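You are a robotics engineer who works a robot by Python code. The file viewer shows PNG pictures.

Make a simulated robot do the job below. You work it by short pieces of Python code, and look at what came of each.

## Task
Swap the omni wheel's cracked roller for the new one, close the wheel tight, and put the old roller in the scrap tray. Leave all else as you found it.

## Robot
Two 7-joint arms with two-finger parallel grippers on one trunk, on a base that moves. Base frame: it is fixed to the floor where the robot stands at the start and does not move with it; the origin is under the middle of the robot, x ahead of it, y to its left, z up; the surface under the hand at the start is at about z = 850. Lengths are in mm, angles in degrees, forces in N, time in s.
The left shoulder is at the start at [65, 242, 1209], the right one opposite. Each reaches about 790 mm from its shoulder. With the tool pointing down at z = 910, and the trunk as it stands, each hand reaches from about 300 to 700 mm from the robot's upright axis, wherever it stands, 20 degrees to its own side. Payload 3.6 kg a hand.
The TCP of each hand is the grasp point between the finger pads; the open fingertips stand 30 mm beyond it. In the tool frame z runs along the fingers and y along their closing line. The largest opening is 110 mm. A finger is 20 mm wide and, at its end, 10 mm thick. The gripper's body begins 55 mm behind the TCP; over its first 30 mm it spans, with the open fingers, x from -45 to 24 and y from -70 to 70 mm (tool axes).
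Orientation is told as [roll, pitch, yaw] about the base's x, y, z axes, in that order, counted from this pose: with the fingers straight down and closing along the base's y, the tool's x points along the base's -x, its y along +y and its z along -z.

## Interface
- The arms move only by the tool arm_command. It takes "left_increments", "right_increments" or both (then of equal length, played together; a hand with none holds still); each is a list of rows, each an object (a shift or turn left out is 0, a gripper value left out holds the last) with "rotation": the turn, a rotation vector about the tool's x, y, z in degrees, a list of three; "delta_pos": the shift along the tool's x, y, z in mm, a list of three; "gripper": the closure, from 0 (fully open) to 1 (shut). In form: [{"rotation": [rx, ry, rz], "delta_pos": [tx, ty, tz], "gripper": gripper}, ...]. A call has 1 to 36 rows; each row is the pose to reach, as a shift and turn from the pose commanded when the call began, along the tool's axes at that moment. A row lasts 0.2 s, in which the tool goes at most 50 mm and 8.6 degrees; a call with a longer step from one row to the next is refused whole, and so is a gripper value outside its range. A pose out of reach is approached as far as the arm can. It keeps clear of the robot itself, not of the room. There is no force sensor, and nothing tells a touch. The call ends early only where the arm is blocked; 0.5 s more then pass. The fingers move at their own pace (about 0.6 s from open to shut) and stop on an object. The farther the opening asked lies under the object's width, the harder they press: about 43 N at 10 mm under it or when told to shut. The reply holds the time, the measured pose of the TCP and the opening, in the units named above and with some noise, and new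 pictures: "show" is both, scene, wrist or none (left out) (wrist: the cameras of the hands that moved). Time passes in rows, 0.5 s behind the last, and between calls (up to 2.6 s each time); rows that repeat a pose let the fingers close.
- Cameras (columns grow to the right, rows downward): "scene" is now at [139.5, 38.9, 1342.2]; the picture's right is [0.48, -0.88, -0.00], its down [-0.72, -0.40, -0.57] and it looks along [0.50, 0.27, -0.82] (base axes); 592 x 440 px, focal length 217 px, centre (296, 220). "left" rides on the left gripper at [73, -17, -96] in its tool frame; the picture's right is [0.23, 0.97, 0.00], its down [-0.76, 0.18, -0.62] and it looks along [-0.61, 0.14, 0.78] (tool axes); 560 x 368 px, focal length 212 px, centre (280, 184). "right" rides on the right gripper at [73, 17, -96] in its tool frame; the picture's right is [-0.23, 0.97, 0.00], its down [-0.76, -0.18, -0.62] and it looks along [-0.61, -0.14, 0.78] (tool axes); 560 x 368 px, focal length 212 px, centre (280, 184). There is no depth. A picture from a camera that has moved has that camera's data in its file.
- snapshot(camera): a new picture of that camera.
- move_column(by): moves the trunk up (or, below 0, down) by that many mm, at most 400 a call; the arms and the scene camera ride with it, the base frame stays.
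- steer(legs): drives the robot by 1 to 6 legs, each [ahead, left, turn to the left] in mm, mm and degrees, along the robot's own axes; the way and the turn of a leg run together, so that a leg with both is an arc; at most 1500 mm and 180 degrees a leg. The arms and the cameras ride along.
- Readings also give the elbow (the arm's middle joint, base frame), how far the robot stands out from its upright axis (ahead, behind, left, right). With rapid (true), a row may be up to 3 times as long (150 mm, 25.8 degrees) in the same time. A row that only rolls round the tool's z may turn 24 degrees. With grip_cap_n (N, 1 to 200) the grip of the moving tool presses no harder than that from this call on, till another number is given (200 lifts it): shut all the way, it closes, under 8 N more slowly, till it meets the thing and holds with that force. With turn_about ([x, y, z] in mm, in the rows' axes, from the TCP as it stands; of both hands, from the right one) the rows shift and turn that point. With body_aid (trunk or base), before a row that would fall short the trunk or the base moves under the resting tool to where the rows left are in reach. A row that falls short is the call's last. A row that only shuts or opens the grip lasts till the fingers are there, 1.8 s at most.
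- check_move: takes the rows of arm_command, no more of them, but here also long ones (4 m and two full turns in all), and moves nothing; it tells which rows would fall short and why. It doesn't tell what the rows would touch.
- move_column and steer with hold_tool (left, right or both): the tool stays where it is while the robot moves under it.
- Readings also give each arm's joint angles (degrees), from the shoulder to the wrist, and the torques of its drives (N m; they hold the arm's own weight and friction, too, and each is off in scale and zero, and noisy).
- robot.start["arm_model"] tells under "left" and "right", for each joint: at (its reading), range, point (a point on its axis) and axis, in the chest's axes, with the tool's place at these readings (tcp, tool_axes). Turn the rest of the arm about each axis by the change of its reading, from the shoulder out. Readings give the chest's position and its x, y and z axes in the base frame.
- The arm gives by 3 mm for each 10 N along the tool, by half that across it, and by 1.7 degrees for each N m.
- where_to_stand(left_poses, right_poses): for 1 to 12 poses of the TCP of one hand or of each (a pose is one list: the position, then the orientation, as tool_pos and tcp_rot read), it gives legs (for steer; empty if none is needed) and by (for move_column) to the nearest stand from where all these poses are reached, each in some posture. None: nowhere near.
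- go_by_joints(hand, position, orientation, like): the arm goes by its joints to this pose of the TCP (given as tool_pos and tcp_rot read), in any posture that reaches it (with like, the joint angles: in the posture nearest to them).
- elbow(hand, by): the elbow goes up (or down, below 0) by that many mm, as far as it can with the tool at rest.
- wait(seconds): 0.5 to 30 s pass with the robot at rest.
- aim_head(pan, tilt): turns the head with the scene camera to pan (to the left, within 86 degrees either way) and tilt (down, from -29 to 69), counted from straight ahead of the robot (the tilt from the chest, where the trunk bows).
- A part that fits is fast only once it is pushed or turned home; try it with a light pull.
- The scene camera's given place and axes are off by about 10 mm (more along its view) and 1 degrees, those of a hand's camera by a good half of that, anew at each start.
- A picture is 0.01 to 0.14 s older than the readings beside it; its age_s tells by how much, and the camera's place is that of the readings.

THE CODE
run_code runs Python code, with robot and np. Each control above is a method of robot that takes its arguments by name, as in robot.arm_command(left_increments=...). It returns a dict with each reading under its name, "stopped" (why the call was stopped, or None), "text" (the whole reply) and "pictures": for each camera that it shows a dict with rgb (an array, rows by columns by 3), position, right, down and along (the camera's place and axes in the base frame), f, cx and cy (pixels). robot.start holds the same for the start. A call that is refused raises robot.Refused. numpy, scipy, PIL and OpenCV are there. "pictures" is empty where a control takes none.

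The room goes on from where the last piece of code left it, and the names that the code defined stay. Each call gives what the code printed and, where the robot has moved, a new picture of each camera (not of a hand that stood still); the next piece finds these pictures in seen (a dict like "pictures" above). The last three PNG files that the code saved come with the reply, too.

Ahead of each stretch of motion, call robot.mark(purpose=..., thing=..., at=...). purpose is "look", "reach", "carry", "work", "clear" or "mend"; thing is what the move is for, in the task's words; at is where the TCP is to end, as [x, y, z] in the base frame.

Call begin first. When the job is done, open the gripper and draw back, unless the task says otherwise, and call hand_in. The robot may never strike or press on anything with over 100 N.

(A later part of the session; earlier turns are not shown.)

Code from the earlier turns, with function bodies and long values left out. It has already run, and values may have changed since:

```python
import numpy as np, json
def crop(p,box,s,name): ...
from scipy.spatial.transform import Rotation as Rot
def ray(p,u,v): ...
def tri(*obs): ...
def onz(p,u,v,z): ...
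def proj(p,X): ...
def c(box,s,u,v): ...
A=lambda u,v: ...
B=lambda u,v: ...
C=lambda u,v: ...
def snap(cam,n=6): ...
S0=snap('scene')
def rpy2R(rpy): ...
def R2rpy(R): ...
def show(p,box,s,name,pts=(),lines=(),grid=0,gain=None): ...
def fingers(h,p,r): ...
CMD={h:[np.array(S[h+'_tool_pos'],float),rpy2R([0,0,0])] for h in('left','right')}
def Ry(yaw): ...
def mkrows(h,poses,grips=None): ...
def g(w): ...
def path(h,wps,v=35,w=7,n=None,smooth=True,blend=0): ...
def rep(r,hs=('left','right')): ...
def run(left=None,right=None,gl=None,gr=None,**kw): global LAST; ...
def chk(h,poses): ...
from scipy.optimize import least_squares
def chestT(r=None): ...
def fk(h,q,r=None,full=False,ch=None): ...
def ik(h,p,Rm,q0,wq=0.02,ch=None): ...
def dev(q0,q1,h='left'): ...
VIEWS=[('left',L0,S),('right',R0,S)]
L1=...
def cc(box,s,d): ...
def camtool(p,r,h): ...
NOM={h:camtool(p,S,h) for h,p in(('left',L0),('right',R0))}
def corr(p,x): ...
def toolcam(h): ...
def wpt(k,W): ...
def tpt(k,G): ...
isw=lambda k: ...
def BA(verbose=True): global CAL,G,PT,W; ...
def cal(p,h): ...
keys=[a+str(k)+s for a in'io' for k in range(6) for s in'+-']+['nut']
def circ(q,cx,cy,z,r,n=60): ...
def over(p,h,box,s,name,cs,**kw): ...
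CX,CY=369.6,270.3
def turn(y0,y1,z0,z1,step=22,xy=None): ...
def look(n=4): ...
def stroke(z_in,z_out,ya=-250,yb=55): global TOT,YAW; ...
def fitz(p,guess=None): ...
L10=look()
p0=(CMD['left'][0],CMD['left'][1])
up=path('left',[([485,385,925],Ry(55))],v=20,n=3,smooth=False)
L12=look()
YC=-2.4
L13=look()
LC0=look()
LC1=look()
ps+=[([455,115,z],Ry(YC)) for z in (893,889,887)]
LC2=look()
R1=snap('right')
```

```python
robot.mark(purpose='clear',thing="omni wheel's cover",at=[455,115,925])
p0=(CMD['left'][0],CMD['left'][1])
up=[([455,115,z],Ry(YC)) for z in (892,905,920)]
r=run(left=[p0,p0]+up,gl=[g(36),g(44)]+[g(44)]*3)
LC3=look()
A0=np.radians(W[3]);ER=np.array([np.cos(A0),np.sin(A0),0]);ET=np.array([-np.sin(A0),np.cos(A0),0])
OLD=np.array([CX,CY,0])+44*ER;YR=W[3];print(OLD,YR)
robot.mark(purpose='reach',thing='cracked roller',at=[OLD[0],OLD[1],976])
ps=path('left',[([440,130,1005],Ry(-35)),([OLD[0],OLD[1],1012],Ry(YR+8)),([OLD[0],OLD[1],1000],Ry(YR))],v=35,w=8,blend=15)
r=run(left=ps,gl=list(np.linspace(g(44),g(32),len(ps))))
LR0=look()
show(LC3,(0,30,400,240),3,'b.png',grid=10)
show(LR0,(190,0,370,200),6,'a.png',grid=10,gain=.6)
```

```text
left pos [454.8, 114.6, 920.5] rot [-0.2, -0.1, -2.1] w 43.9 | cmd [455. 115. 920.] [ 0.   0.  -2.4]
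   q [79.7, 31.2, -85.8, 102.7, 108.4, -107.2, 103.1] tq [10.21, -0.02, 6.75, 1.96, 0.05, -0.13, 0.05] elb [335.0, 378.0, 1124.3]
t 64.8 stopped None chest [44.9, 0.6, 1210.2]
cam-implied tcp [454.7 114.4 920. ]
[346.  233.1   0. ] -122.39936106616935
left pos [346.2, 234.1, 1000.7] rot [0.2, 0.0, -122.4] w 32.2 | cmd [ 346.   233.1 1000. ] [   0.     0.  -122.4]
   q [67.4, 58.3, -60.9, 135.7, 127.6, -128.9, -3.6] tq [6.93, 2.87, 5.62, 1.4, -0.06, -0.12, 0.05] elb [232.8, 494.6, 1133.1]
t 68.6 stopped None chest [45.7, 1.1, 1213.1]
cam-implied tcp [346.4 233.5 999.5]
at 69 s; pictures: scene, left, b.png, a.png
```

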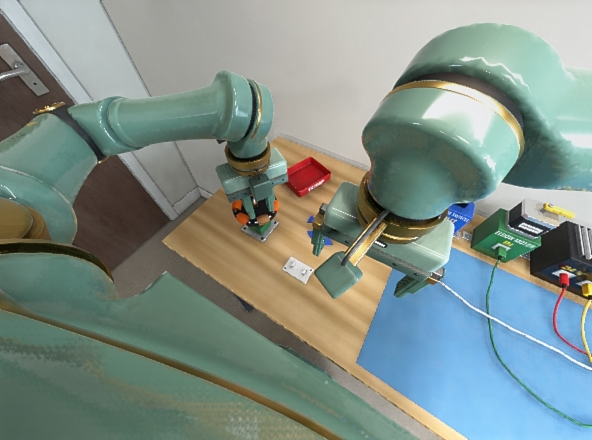

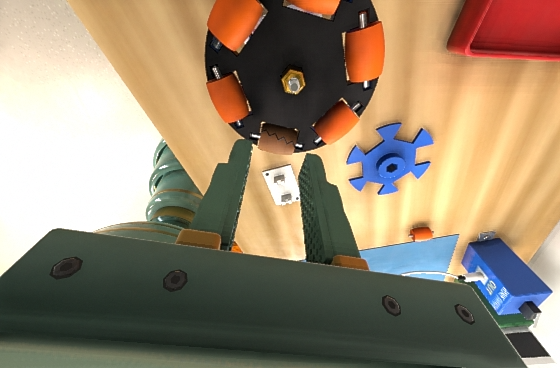

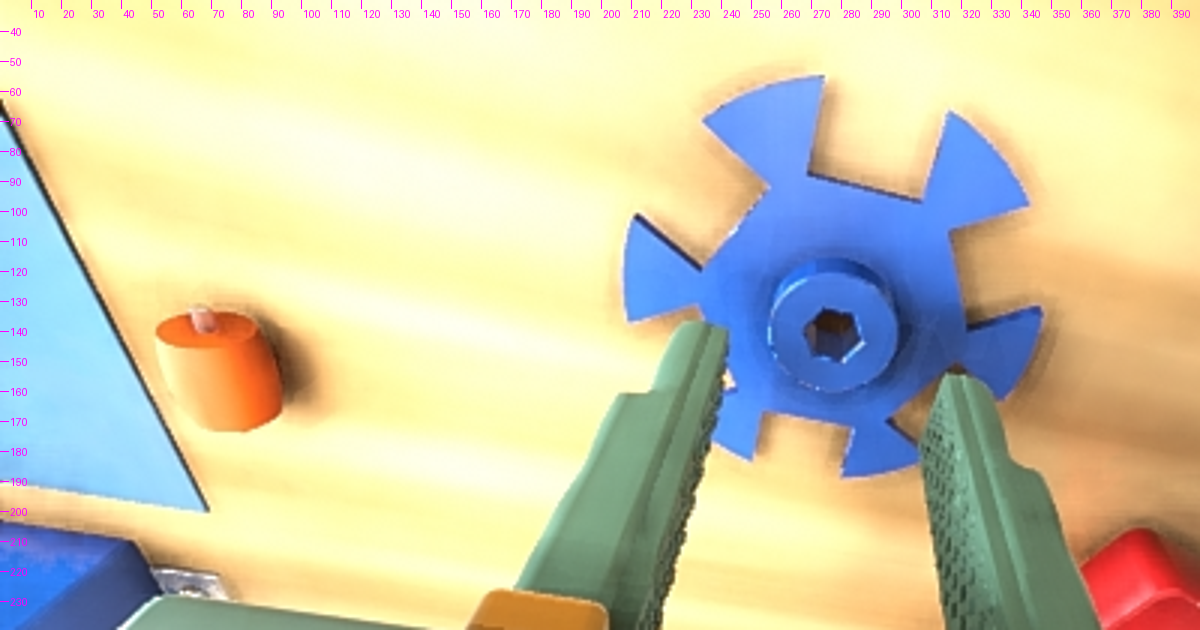

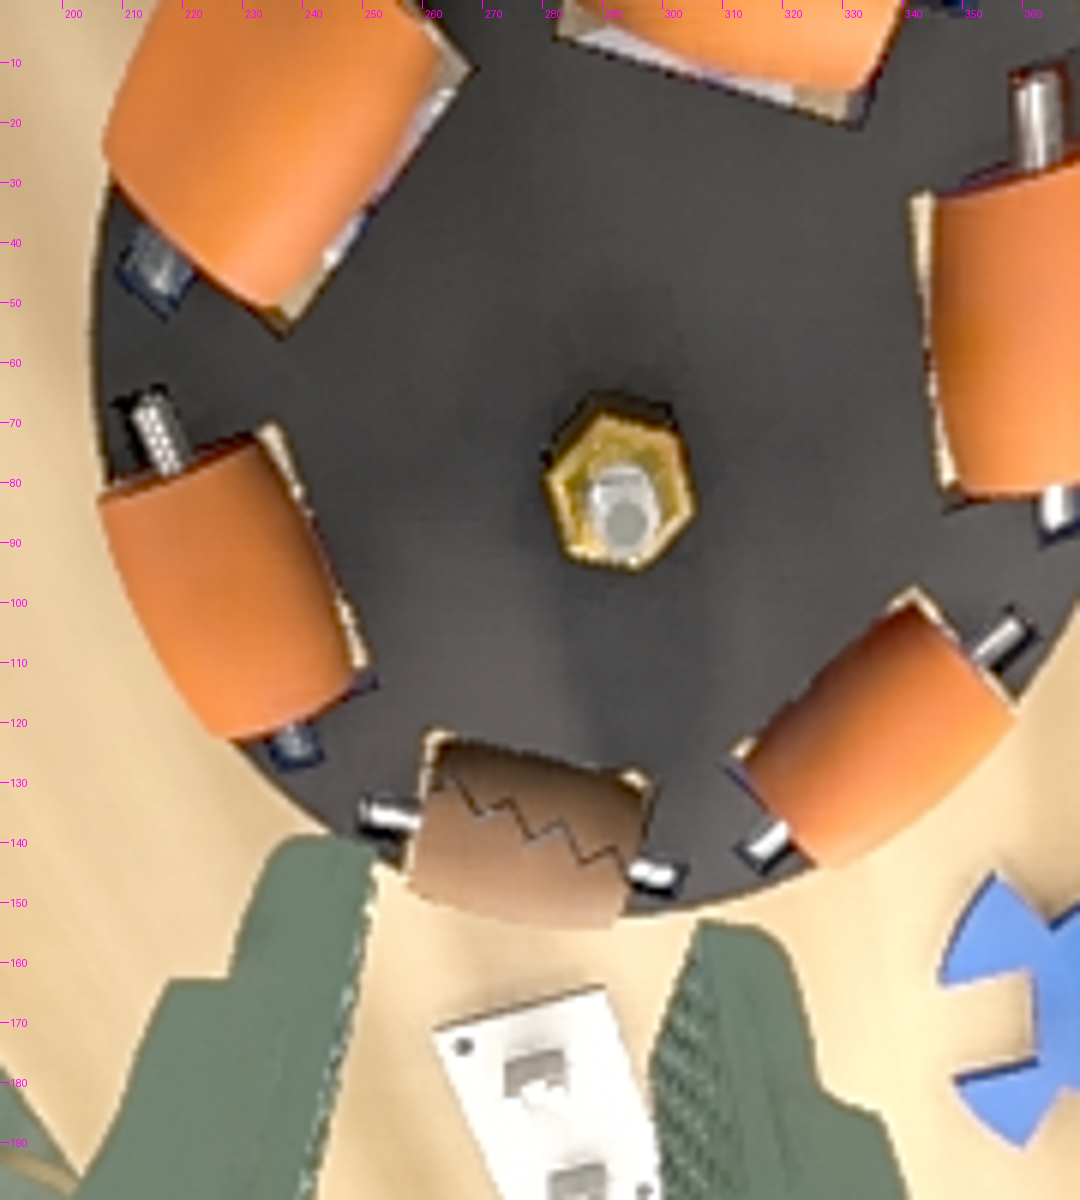

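```python
def tcam(): return corr(toolcam('left'),CAL['left'])
# a camera standing at a given TCP pose
NT=np.mean([camtool(p,r,'left')[0] for h,p,r in VIEWS if h=='left'],0);print('mean cam in tool',NT,NOM['left'][0])
NM=Rot.from_matrix(np.array([camtool(p,r,'left')[1] for h,p,r in VIEWS if h=='left'])).mean().as_matrix()
def camat(pos,Rm):
    M=Rm@NM;p=dict(position=np.array(pos,float)+Rm@NT,right=M[:,0],down=M[:,1],along=M[:,2],f=212.5,cx=280,cy=184)
    return cal(p,'left')
def camcmd(): return camat(*CMD['left'])
def fitplate(q,d,x0,ri=32.54,hw=13.62,ro=51.3,tilt=False):
    def model(k,x):
        P=wpt(k,[0,0,0,x[3],ri,hw,ro,0])
        if tilt: P=Rot.from_rotvec(np.radians([x[4],x[5],0])).apply(P)
        return P+x[:3]
    f=lambda x:np.concatenate([proj(q,model(k,x))-uv for k,uv in d.items()])
    s=least_squares(f,list(x0)+([0,0] if tilt else []),loss='soft_l1',f_scale=.5);return s.x,np.sqrt(np.mean(s.fun**2))
d=cc((190,0),6,{'i0-':(427,728),'i0+':(652,775),'i1-':(728,762),'i1+':(915,585),'i2-':(945,510),'i2+':(908,195),'i3-':(860,128),'i3+':(555,35),'i4-':(478,68),'i4+':(283,340),'i5-':(272,420),'i5+':(378,683)})
qc=camcmd()
for q in (qc,cal(LR0,'left')):
    x,e=fitplate(q,d,[CX,CY,944,YR]);print(np.round(x,2).tolist(),e)
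x,e=fitplate(qc,d,[CX,CY,944,YR]);PL=x
pins=cc((190,0),6,{(0,-1):(365,812),(0,1):(675,878),(1,-1):(752,858),(1,1):(1020,625),(2,-1):(1062,528),(2,1):(1035,75),(5,1):(298,755),(5,-1):(147,400),(4,1):(165,285)})
def pin(k,s,y):
    a=np.radians(x[3]+60*k);return np.array([x[0]+y[0]*np.cos(a)-s*y[1]*np.sin(a),x[1]+y[0]*np.sin(a)+s*y[1]*np.cos(a),y[2]])
s=least_squares(lambda y:np.concatenate([proj(qc,pin(*k,y))-uv for k,uv in pins.items()]),[44,19,943]);print('pin',s.x,s.fun)
qr=cal(R1,'right')
print(tri((qc,)+pins[(0,-1)],(qr,)+c((440,55),9,505,342)),tri((qc,)+pins[(0,1)],(qr,)+c((440,55),9,224,636)))
for nm,uv in (('end-',(412,850)),('end+',(635,850))): P=onz(qc,*c((190,0),6,*uv),948);print(nm,(P-[x[0],x[1],0])@ER,(P-[x[0],x[1],0])@ET)
# cover as held, seated
dC=cc((180,40),5,{'i5+':(430,314),'i5-':(661,368),'i0-':(353,338),'i0+':(220,497),'i4+':(712,417),'i4-':(747,607),'o0-':(213,206),'o0+':(87,392),'o5-':(717,183),'o4+':(875,368),'o1-':(82,591),'i1-':(215,558),'i2-':(345,752),'i2+':(525,779),'o2+':(499,868),'o3+':(810,731),'o4-':(894,571),'o5+':(465,120)})
COVREF=fitplate(camat([CX,CY,982],Ry(YC)),dC,[CX,CY,948,YR]);print('cover ref',np.round(COVREF[0],2).tolist(),COVREF[1])
print(fitplate(camat([CX,CY,982],Ry(YC)),dC,[CX,CY,948,YR],tilt=True))
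```

```text
mean cam in tool [ 72.7 -16.9 -95.1] [ 72.8 -17.7 -95. ]
[369.6, 270.19, 941.96, -122.48] 0.9573134424579701
[370.69, 270.69, 941.81, -122.4] 0.9546389901286271
pin [ 44.   19.6 942.3] [ 0.5 -0.4 -0.2 -0.5  0.  -0.7 -0.3 -0.5 -0.2 -0.   0.4  0.5  0.6  0.1
 -0.1  0.6 -2.4  0.7]
(array([329.9, 243. , 942.6]), [1.0, 1.0]) (array([362.8, 221.6, 941.9]), [0.4, 0.4])
end- 45.24280031419298 -13.451513213856106
end+ 39.11527133781427 12.759266219871472
cover ref [368.69, 270.42, 949.12, -122.51] 0.5247793213726478
(array([ 368.7,  270.4,  949.1, -122.5,    0. ,   -0.7]), np.float64(0.5020220729888113))
at 69 s; pictures: none, as the robot has not moved
```

```python
OX,OY=346.0,233.1
ps=path('left',[([OX,OY,975],Ry(YR))],v=9)
r=run(left=ps+[ps[-1]]*2,gl=[g(32)]*(len(ps)+1)+[1],grip_cap_n=25)
LR1=look()
R2=snap('right')
robot.mark(purpose='carry',thing='cracked roller, to the scrap tray',at=[590,255,888])
ps=[([OX,OY,z],Ry(YR)) for z in (976.5,979,983,989,996,1002,1005)]
r=run(left=ps)
LR2=look()
show(LR1,(210,50,370,200),7,'a.png',grid=10,gain=.6)
show(LR2,(210,50,370,200),7,'b.png',grid=10,gain=.6)
R1=snap('right');show(R1,(440,55,560,175),9,'c.png',grid=10,gain=0.6)
```

```text
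left pos [346.6, 232.7, 974.8] rot [0.0, -0.1, -122.3] w 25.1 | cmd [346.  233.1 975. ] [   0.     0.  -122.4]
   q [62.3, 57.9, -60.8, 135.1, 121.2, -126.6, -6.2] tq [6.9, 2.34, 5.38, 1.62, -0.04, -0.12, 0.03] elb [228.1, 491.9, 1115.2]
t 70.3 stopped None chest [45.6, 1.0, 1213.1]
cam-implied tcp [345.3 233.2 975.6]
left pos [346.2, 233.0, 1005.5] rot [0.1, 0.0, -122.3] w 25.1 | cmd [ 346.   233.1 1005. ] [   0.     0.  -122.4]
   q [68.7, 58.3, -60.7, 136.0, 129.7, -129.9, -2.2] tq [7.5, 1.82, 5.84, 1.93, 0.07, -0.16, 0.13] elb [234.5, 495.7, 1131.0]
t 72.2 stopped None chest [46.9, 0.4, 1210.2]
cam-implied tcp [ 345.5  233.6 1005.1]
at 72 s; pictures: scene, left, a.png, b.png, c.png
```

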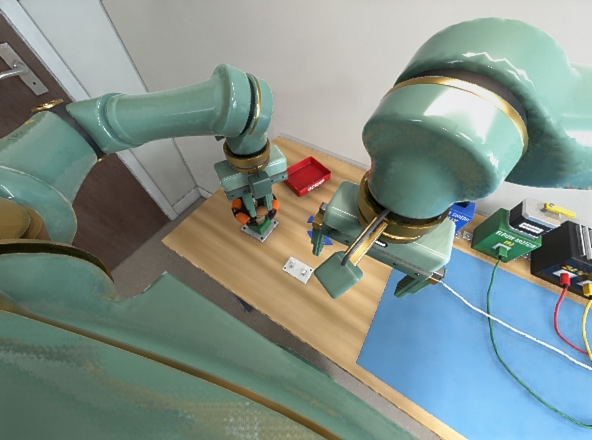

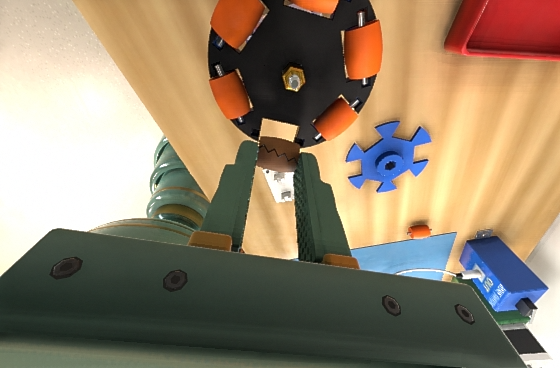

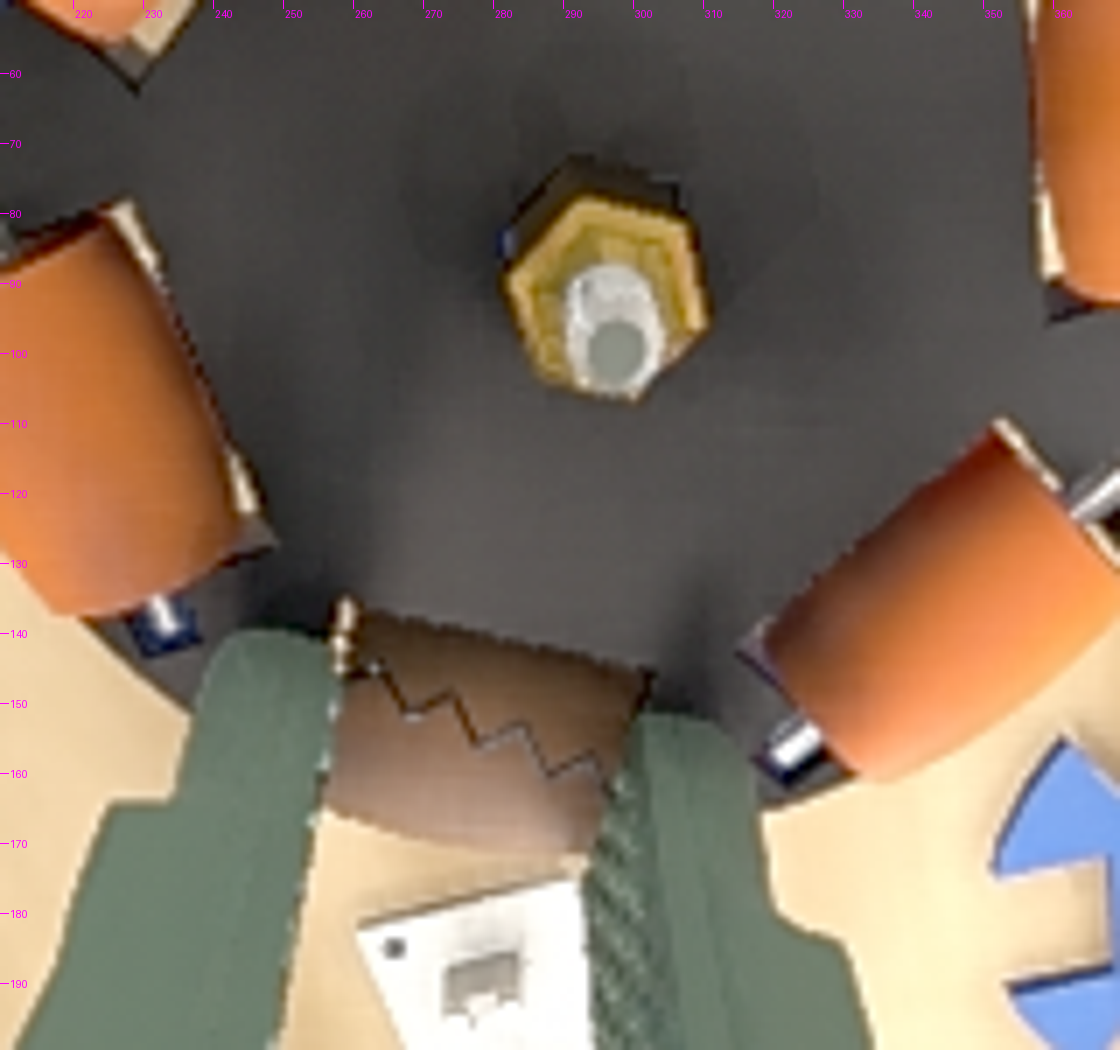

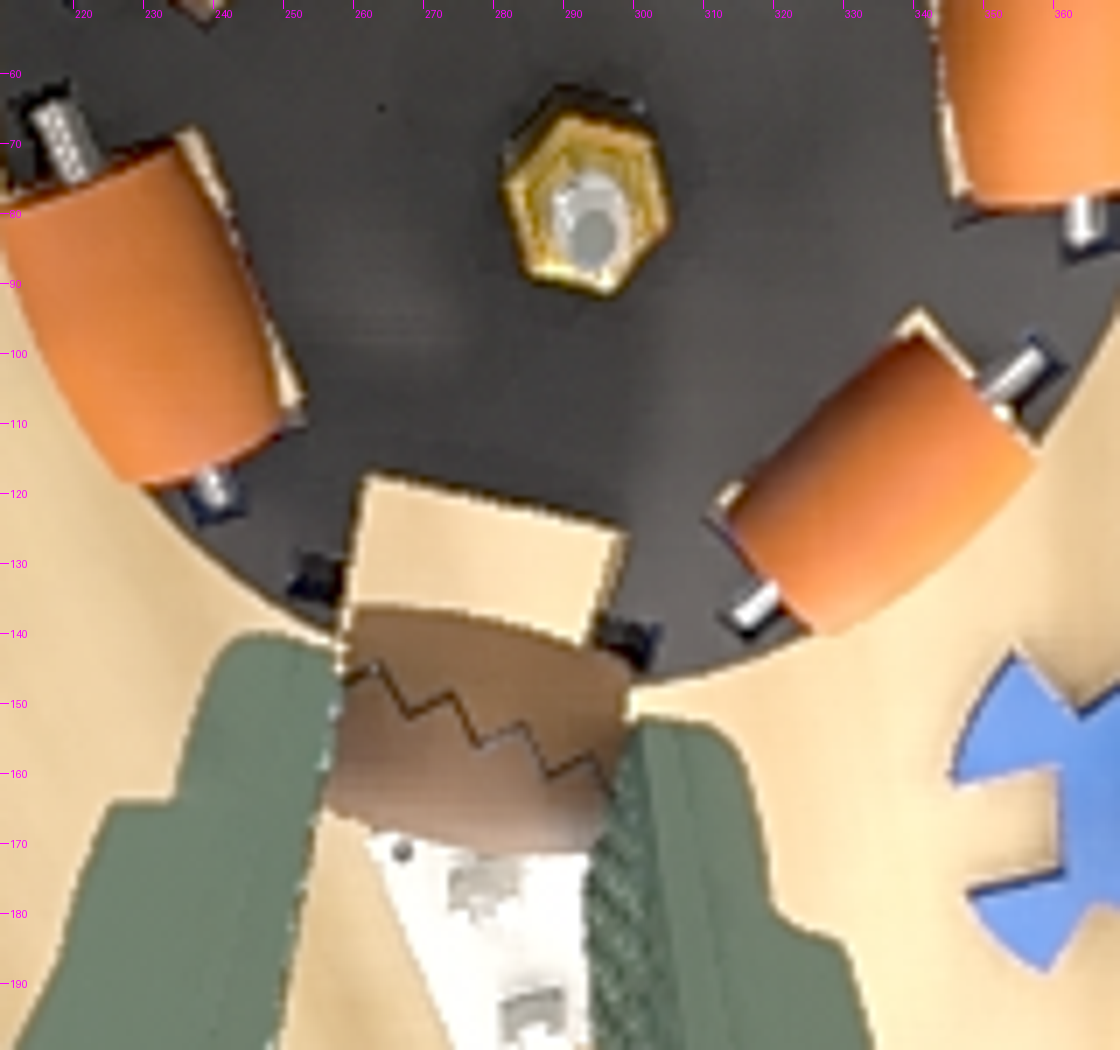

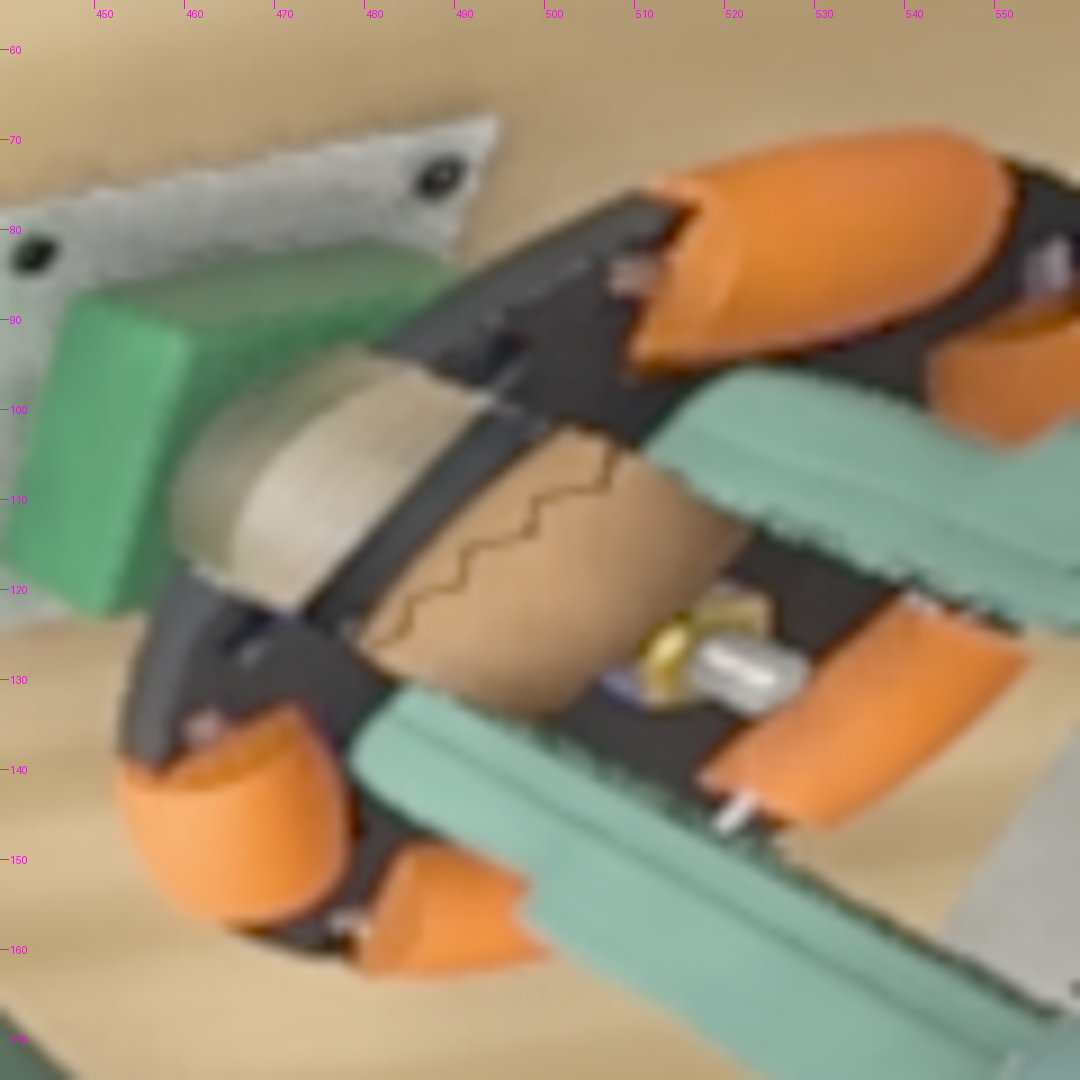

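```python
qs=cal(S0,'scene');q10=cal(L10,'left')
TR=[]
for a,b in (((785,252),(44,113)),((597,372),(152,109)),((482,262),(178,178)),((665,160),(88,178))):
    P,e=tri((qs,)+c((200,130),6,*a),(q10,)+b);TR.append(P);print(P,e)
print('tray centre',np.mean(TR,0))
show(LR2,(395,210,445,255),20,'a.png',grid=5,gain=.8)
show(L1,(440,150,490,195),20,'b.png',grid=5)
show(LC3,(40,120,105,185),15,'c.png',grid=5)
```

```text
[621.8 181.2 884.8] [0.3, 0.3]
[503.  223.8 886.4] [0.4, 0.4]
[556.8 322.1 865.1] [0.1, 0.1]
[649.6 264.  890. ] [0.8, 0.8]
tray centre [582.8 247.8 881.6]
at 72 s; pictures: a.png, b.png, c.png
```

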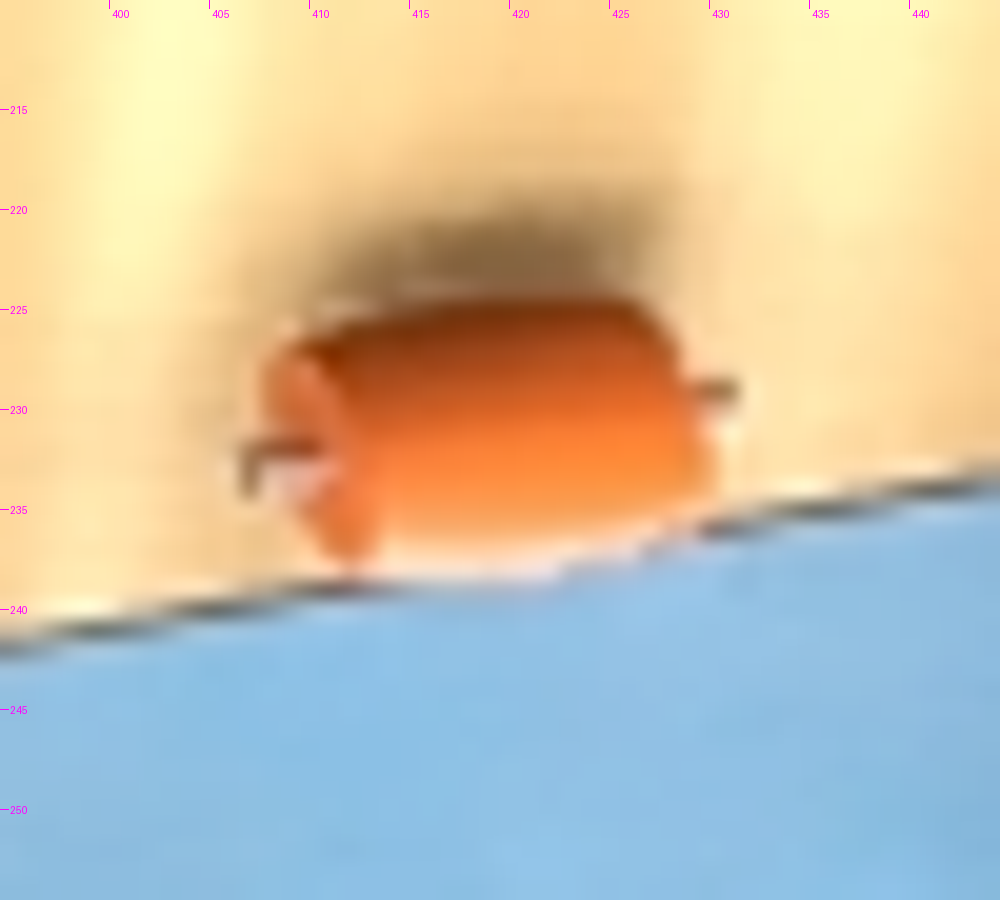

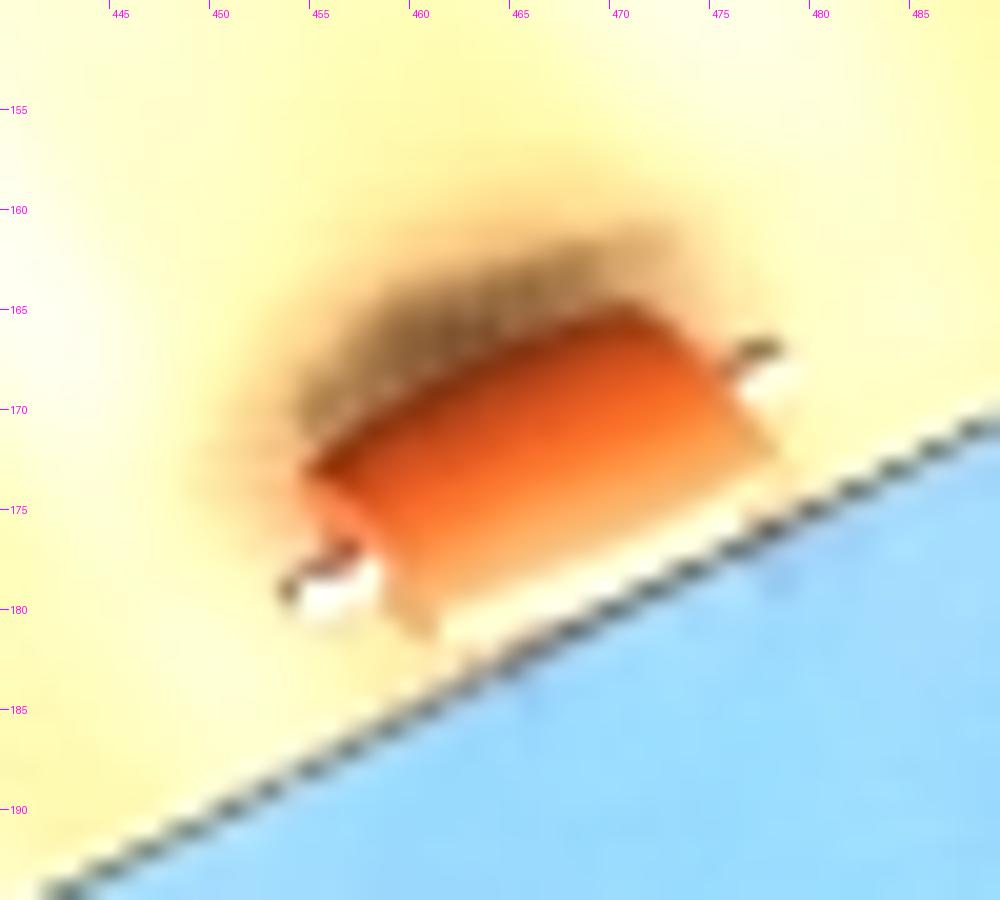

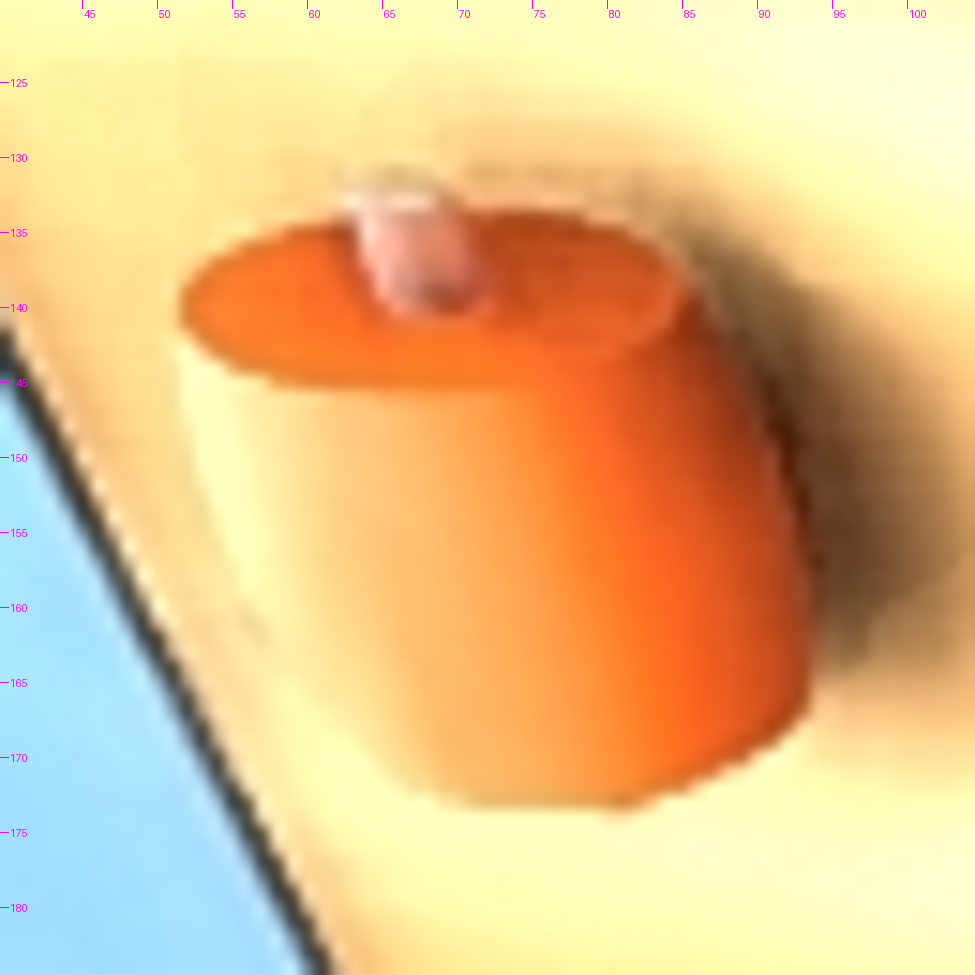

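```python
qa=camat([OX,OY,1005],Ry(YR));qb=cal(L1,'left');qc3=camat([455,115,920],Ry(YC))
print('near tip',tri((qa,407.3,233.2),(qb,454.3,179.4),(qc3,66,132.7)))
print('near face',tri((qa,410.5,232.6),(qb,458,177.5),(qc3,68.3,139.4)))
n1=onz(qa,407.3,233.2,860.5);n2=onz(qa,431.3,229.6,860.5);m1=onz(qb,454.3,179.4,860.5);m2=onz(qb,478.6,167.6,860.5)
for a,b in((n1,n2),(m1,m2)): print((a+b)/2,np.linalg.norm(b-a),np.degrees(np.arctan2(*(b-a)[1::-1])))
YT=-108
ps=path('left',[([420,238,1018],Ry(YR+4)),([570,249,975],Ry(YT)),([584,250,940],Ry(YT)),([584,250,906],Ry(YT))],v=35,blend=20)
ps+=[([584,250,z],Ry(YT)) for z in (900,897)]
chk('left',ps)
r=run(left=ps)
LT=look()
S1=snap('scene');show(S1,(260,120,360,220),10,'a.png',grid=10,gain=0.8)
```

```text
near tip (array([478.2, -39.4, 862.3]), [0.4, 0.1, 0.3])
near face (array([484. , -40.7, 861.5]), [0.8, 0.3, 0.5])
[497.2 -42.9 860.5] 37.29353396455131 -4.423254628172861
[497.2 -43.6 860.5] 37.75179419532331 -5.330796631500783
every row is in reach
left pos [583.4, 250.6, 899.5] rot [0.3, 0.5, -108.0] w 25.1 | cmd [584. 250. 897.] [   0.    0. -108.]
   q [64.6, 27.0, -50.9, 67.5, 95.3, -120.4, -38.9] tq [8.96, 1.19, 3.41, 3.17, 0.31, 0.06, 0.08] elb [319.7, 362.8, 1067.7]
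t 75.0 stopped None chest [45.2, 0.6, 1211.6]
cam-implied tcp [584.2 250.7 899.7]
at 75 s; pictures: scene, left, a.png
```

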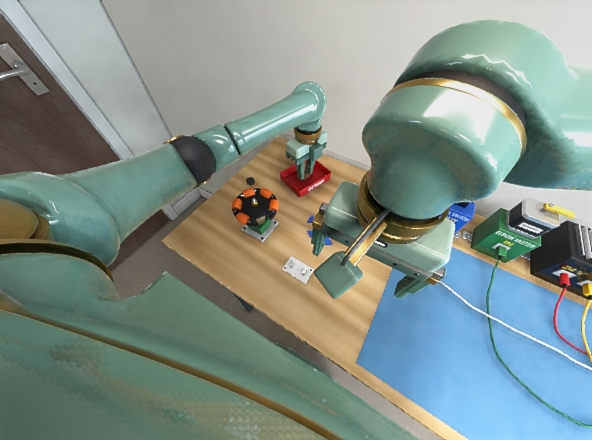

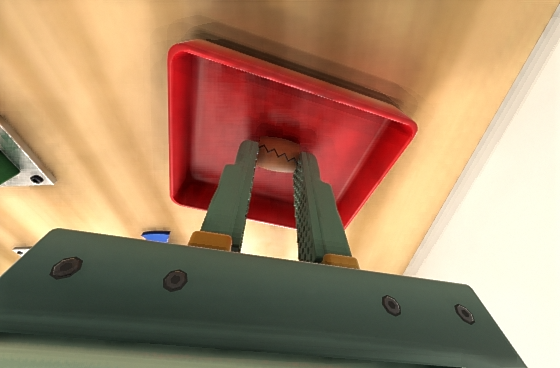

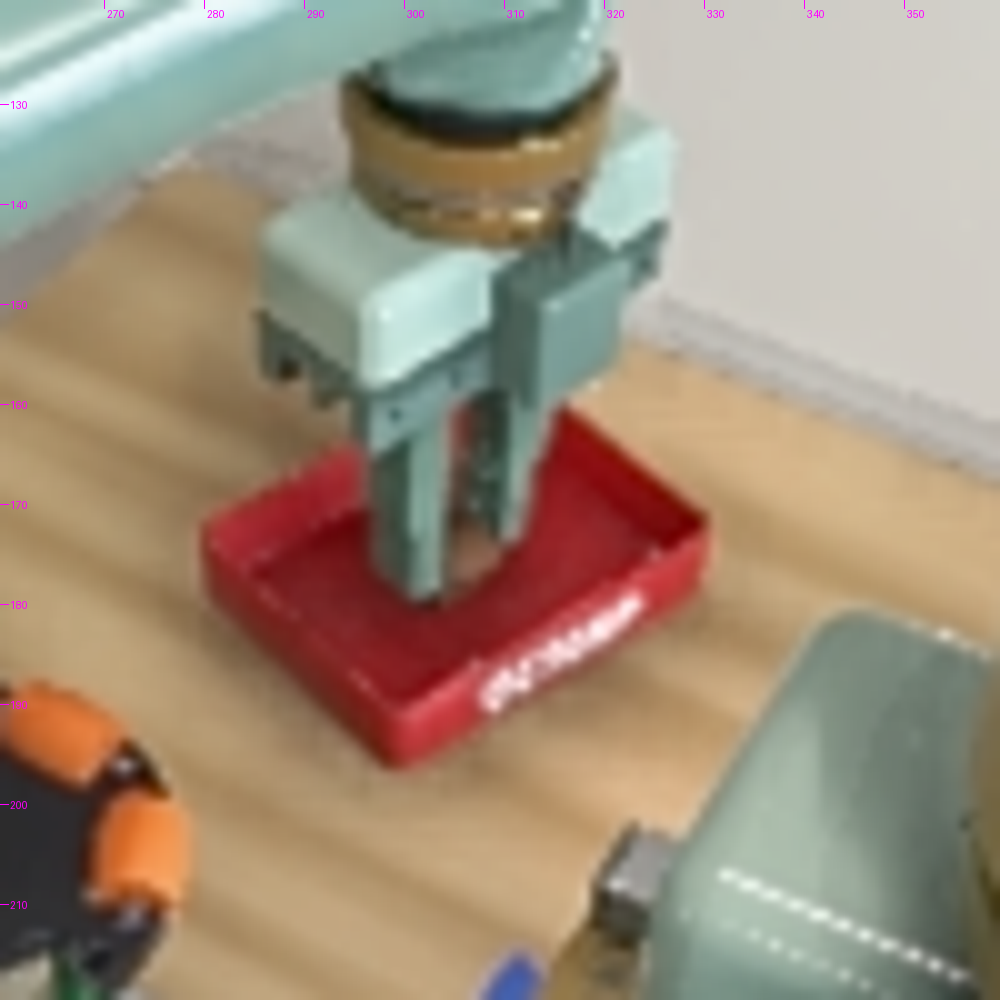

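```python
robot.mark(purpose='clear',thing='cracked roller',at=[584,250,945])
p0=(np.array([584,250,899.]),Ry(YT))
up=[([584,250,z],Ry(YT)) for z in (904,920,940)]
r=run(left=[p0,p0]+up,gl=[g(30),g(36)]+[g(36)]*3)
LT2=look()
robot.mark(purpose='reach',thing='new roller',at=[497.2,-43.2,894])
YN=-95
ps=path('left',[([560,170,960],Ry(-104)),([497.2,-43.2,945],Ry(YN)),([497.2,-43.2,920],Ry(YN))],v=38,blend=20)
chk('left',ps)
r=run(left=ps)
LN0=look()
show(LT2,(180,30,400,200),5,'b.png',grid=10,gain=.7)
show(LN0,(230,100,330,180),12,'a.png',grid=5)
```

```text
left pos [582.9, 249.3, 938.6] rot [-0.2, 0.1, -108.1] w 35.9 | cmd [584. 250. 940.] [   0.    0. -108.]
   q [68.5, 28.4, -51.5, 70.2, 103.0, -127.2, -33.0] tq [11.43, 1.46, 5.21, 3.72, 0.06, -0.1, 0.07] elb [322.5, 371.1, 1088.7]
t 76.4 stopped None chest [47.5, -0.4, 1210.4]
cam-implied tcp [583.6 249.6 939.2]
every row is in reach
left pos [496.7, -43.2, 919.3] rot [-0.1, 0.2, -95.0] w 35.9 | cmd [497.2 -43.2 920. ] [  0.   0. -95.]
   q [70.7, -2.3, -69.0, 69.2, 99.8, -123.3, 11.6] tq [10.66, -2.4, 5.05, 4.28, -0.12, -0.02, 0.06] elb [350.3, 201.8, 1079.4]
t 78.9 stopped None chest [46.2, -0.3, 1213.2]
cam-implied tcp [497.2 -44.2 919.8]
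at 79 s; pictures: scene, left, b.png, a.png
```

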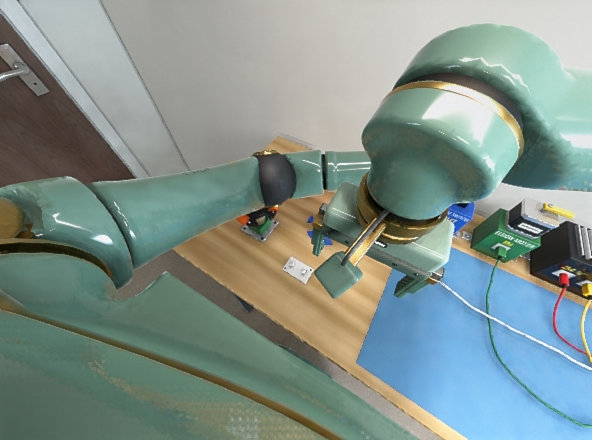

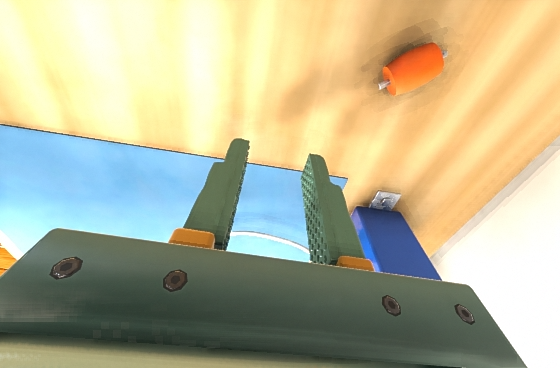

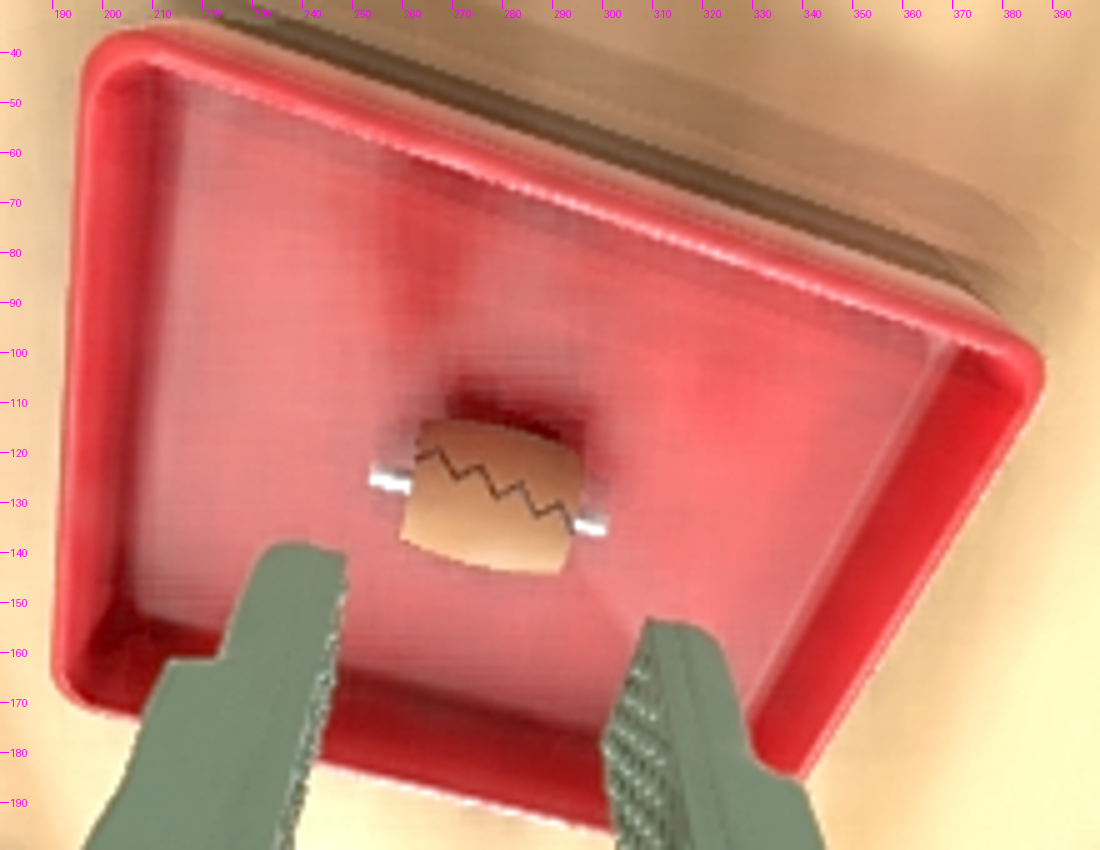

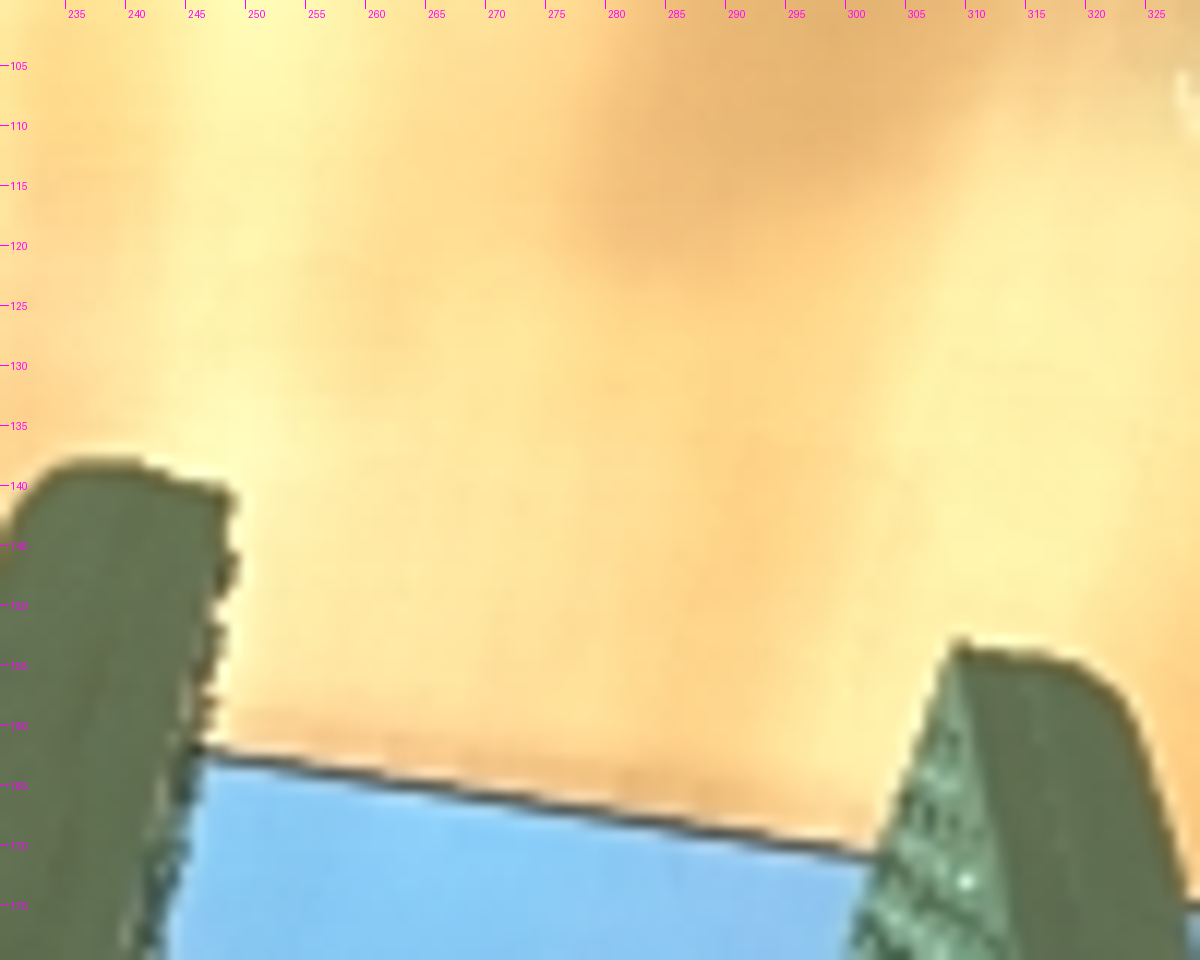

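```python
LN0=snap('left');R1=snap('right');S1=snap('scene')
show(LN0,(365,25,465,110),12,'a.png',grid=5)
show(R1,(200,30,560,240),4,'b.png',grid=20)
show(LT,(0,100,300,270),4,'c.png',grid=20)
q=camcmd();print(onz(q,413,69,861.5))
```

```text
[573.6  15.3 861.5]
at 81 s; pictures: a.png, b.png, c.png
```

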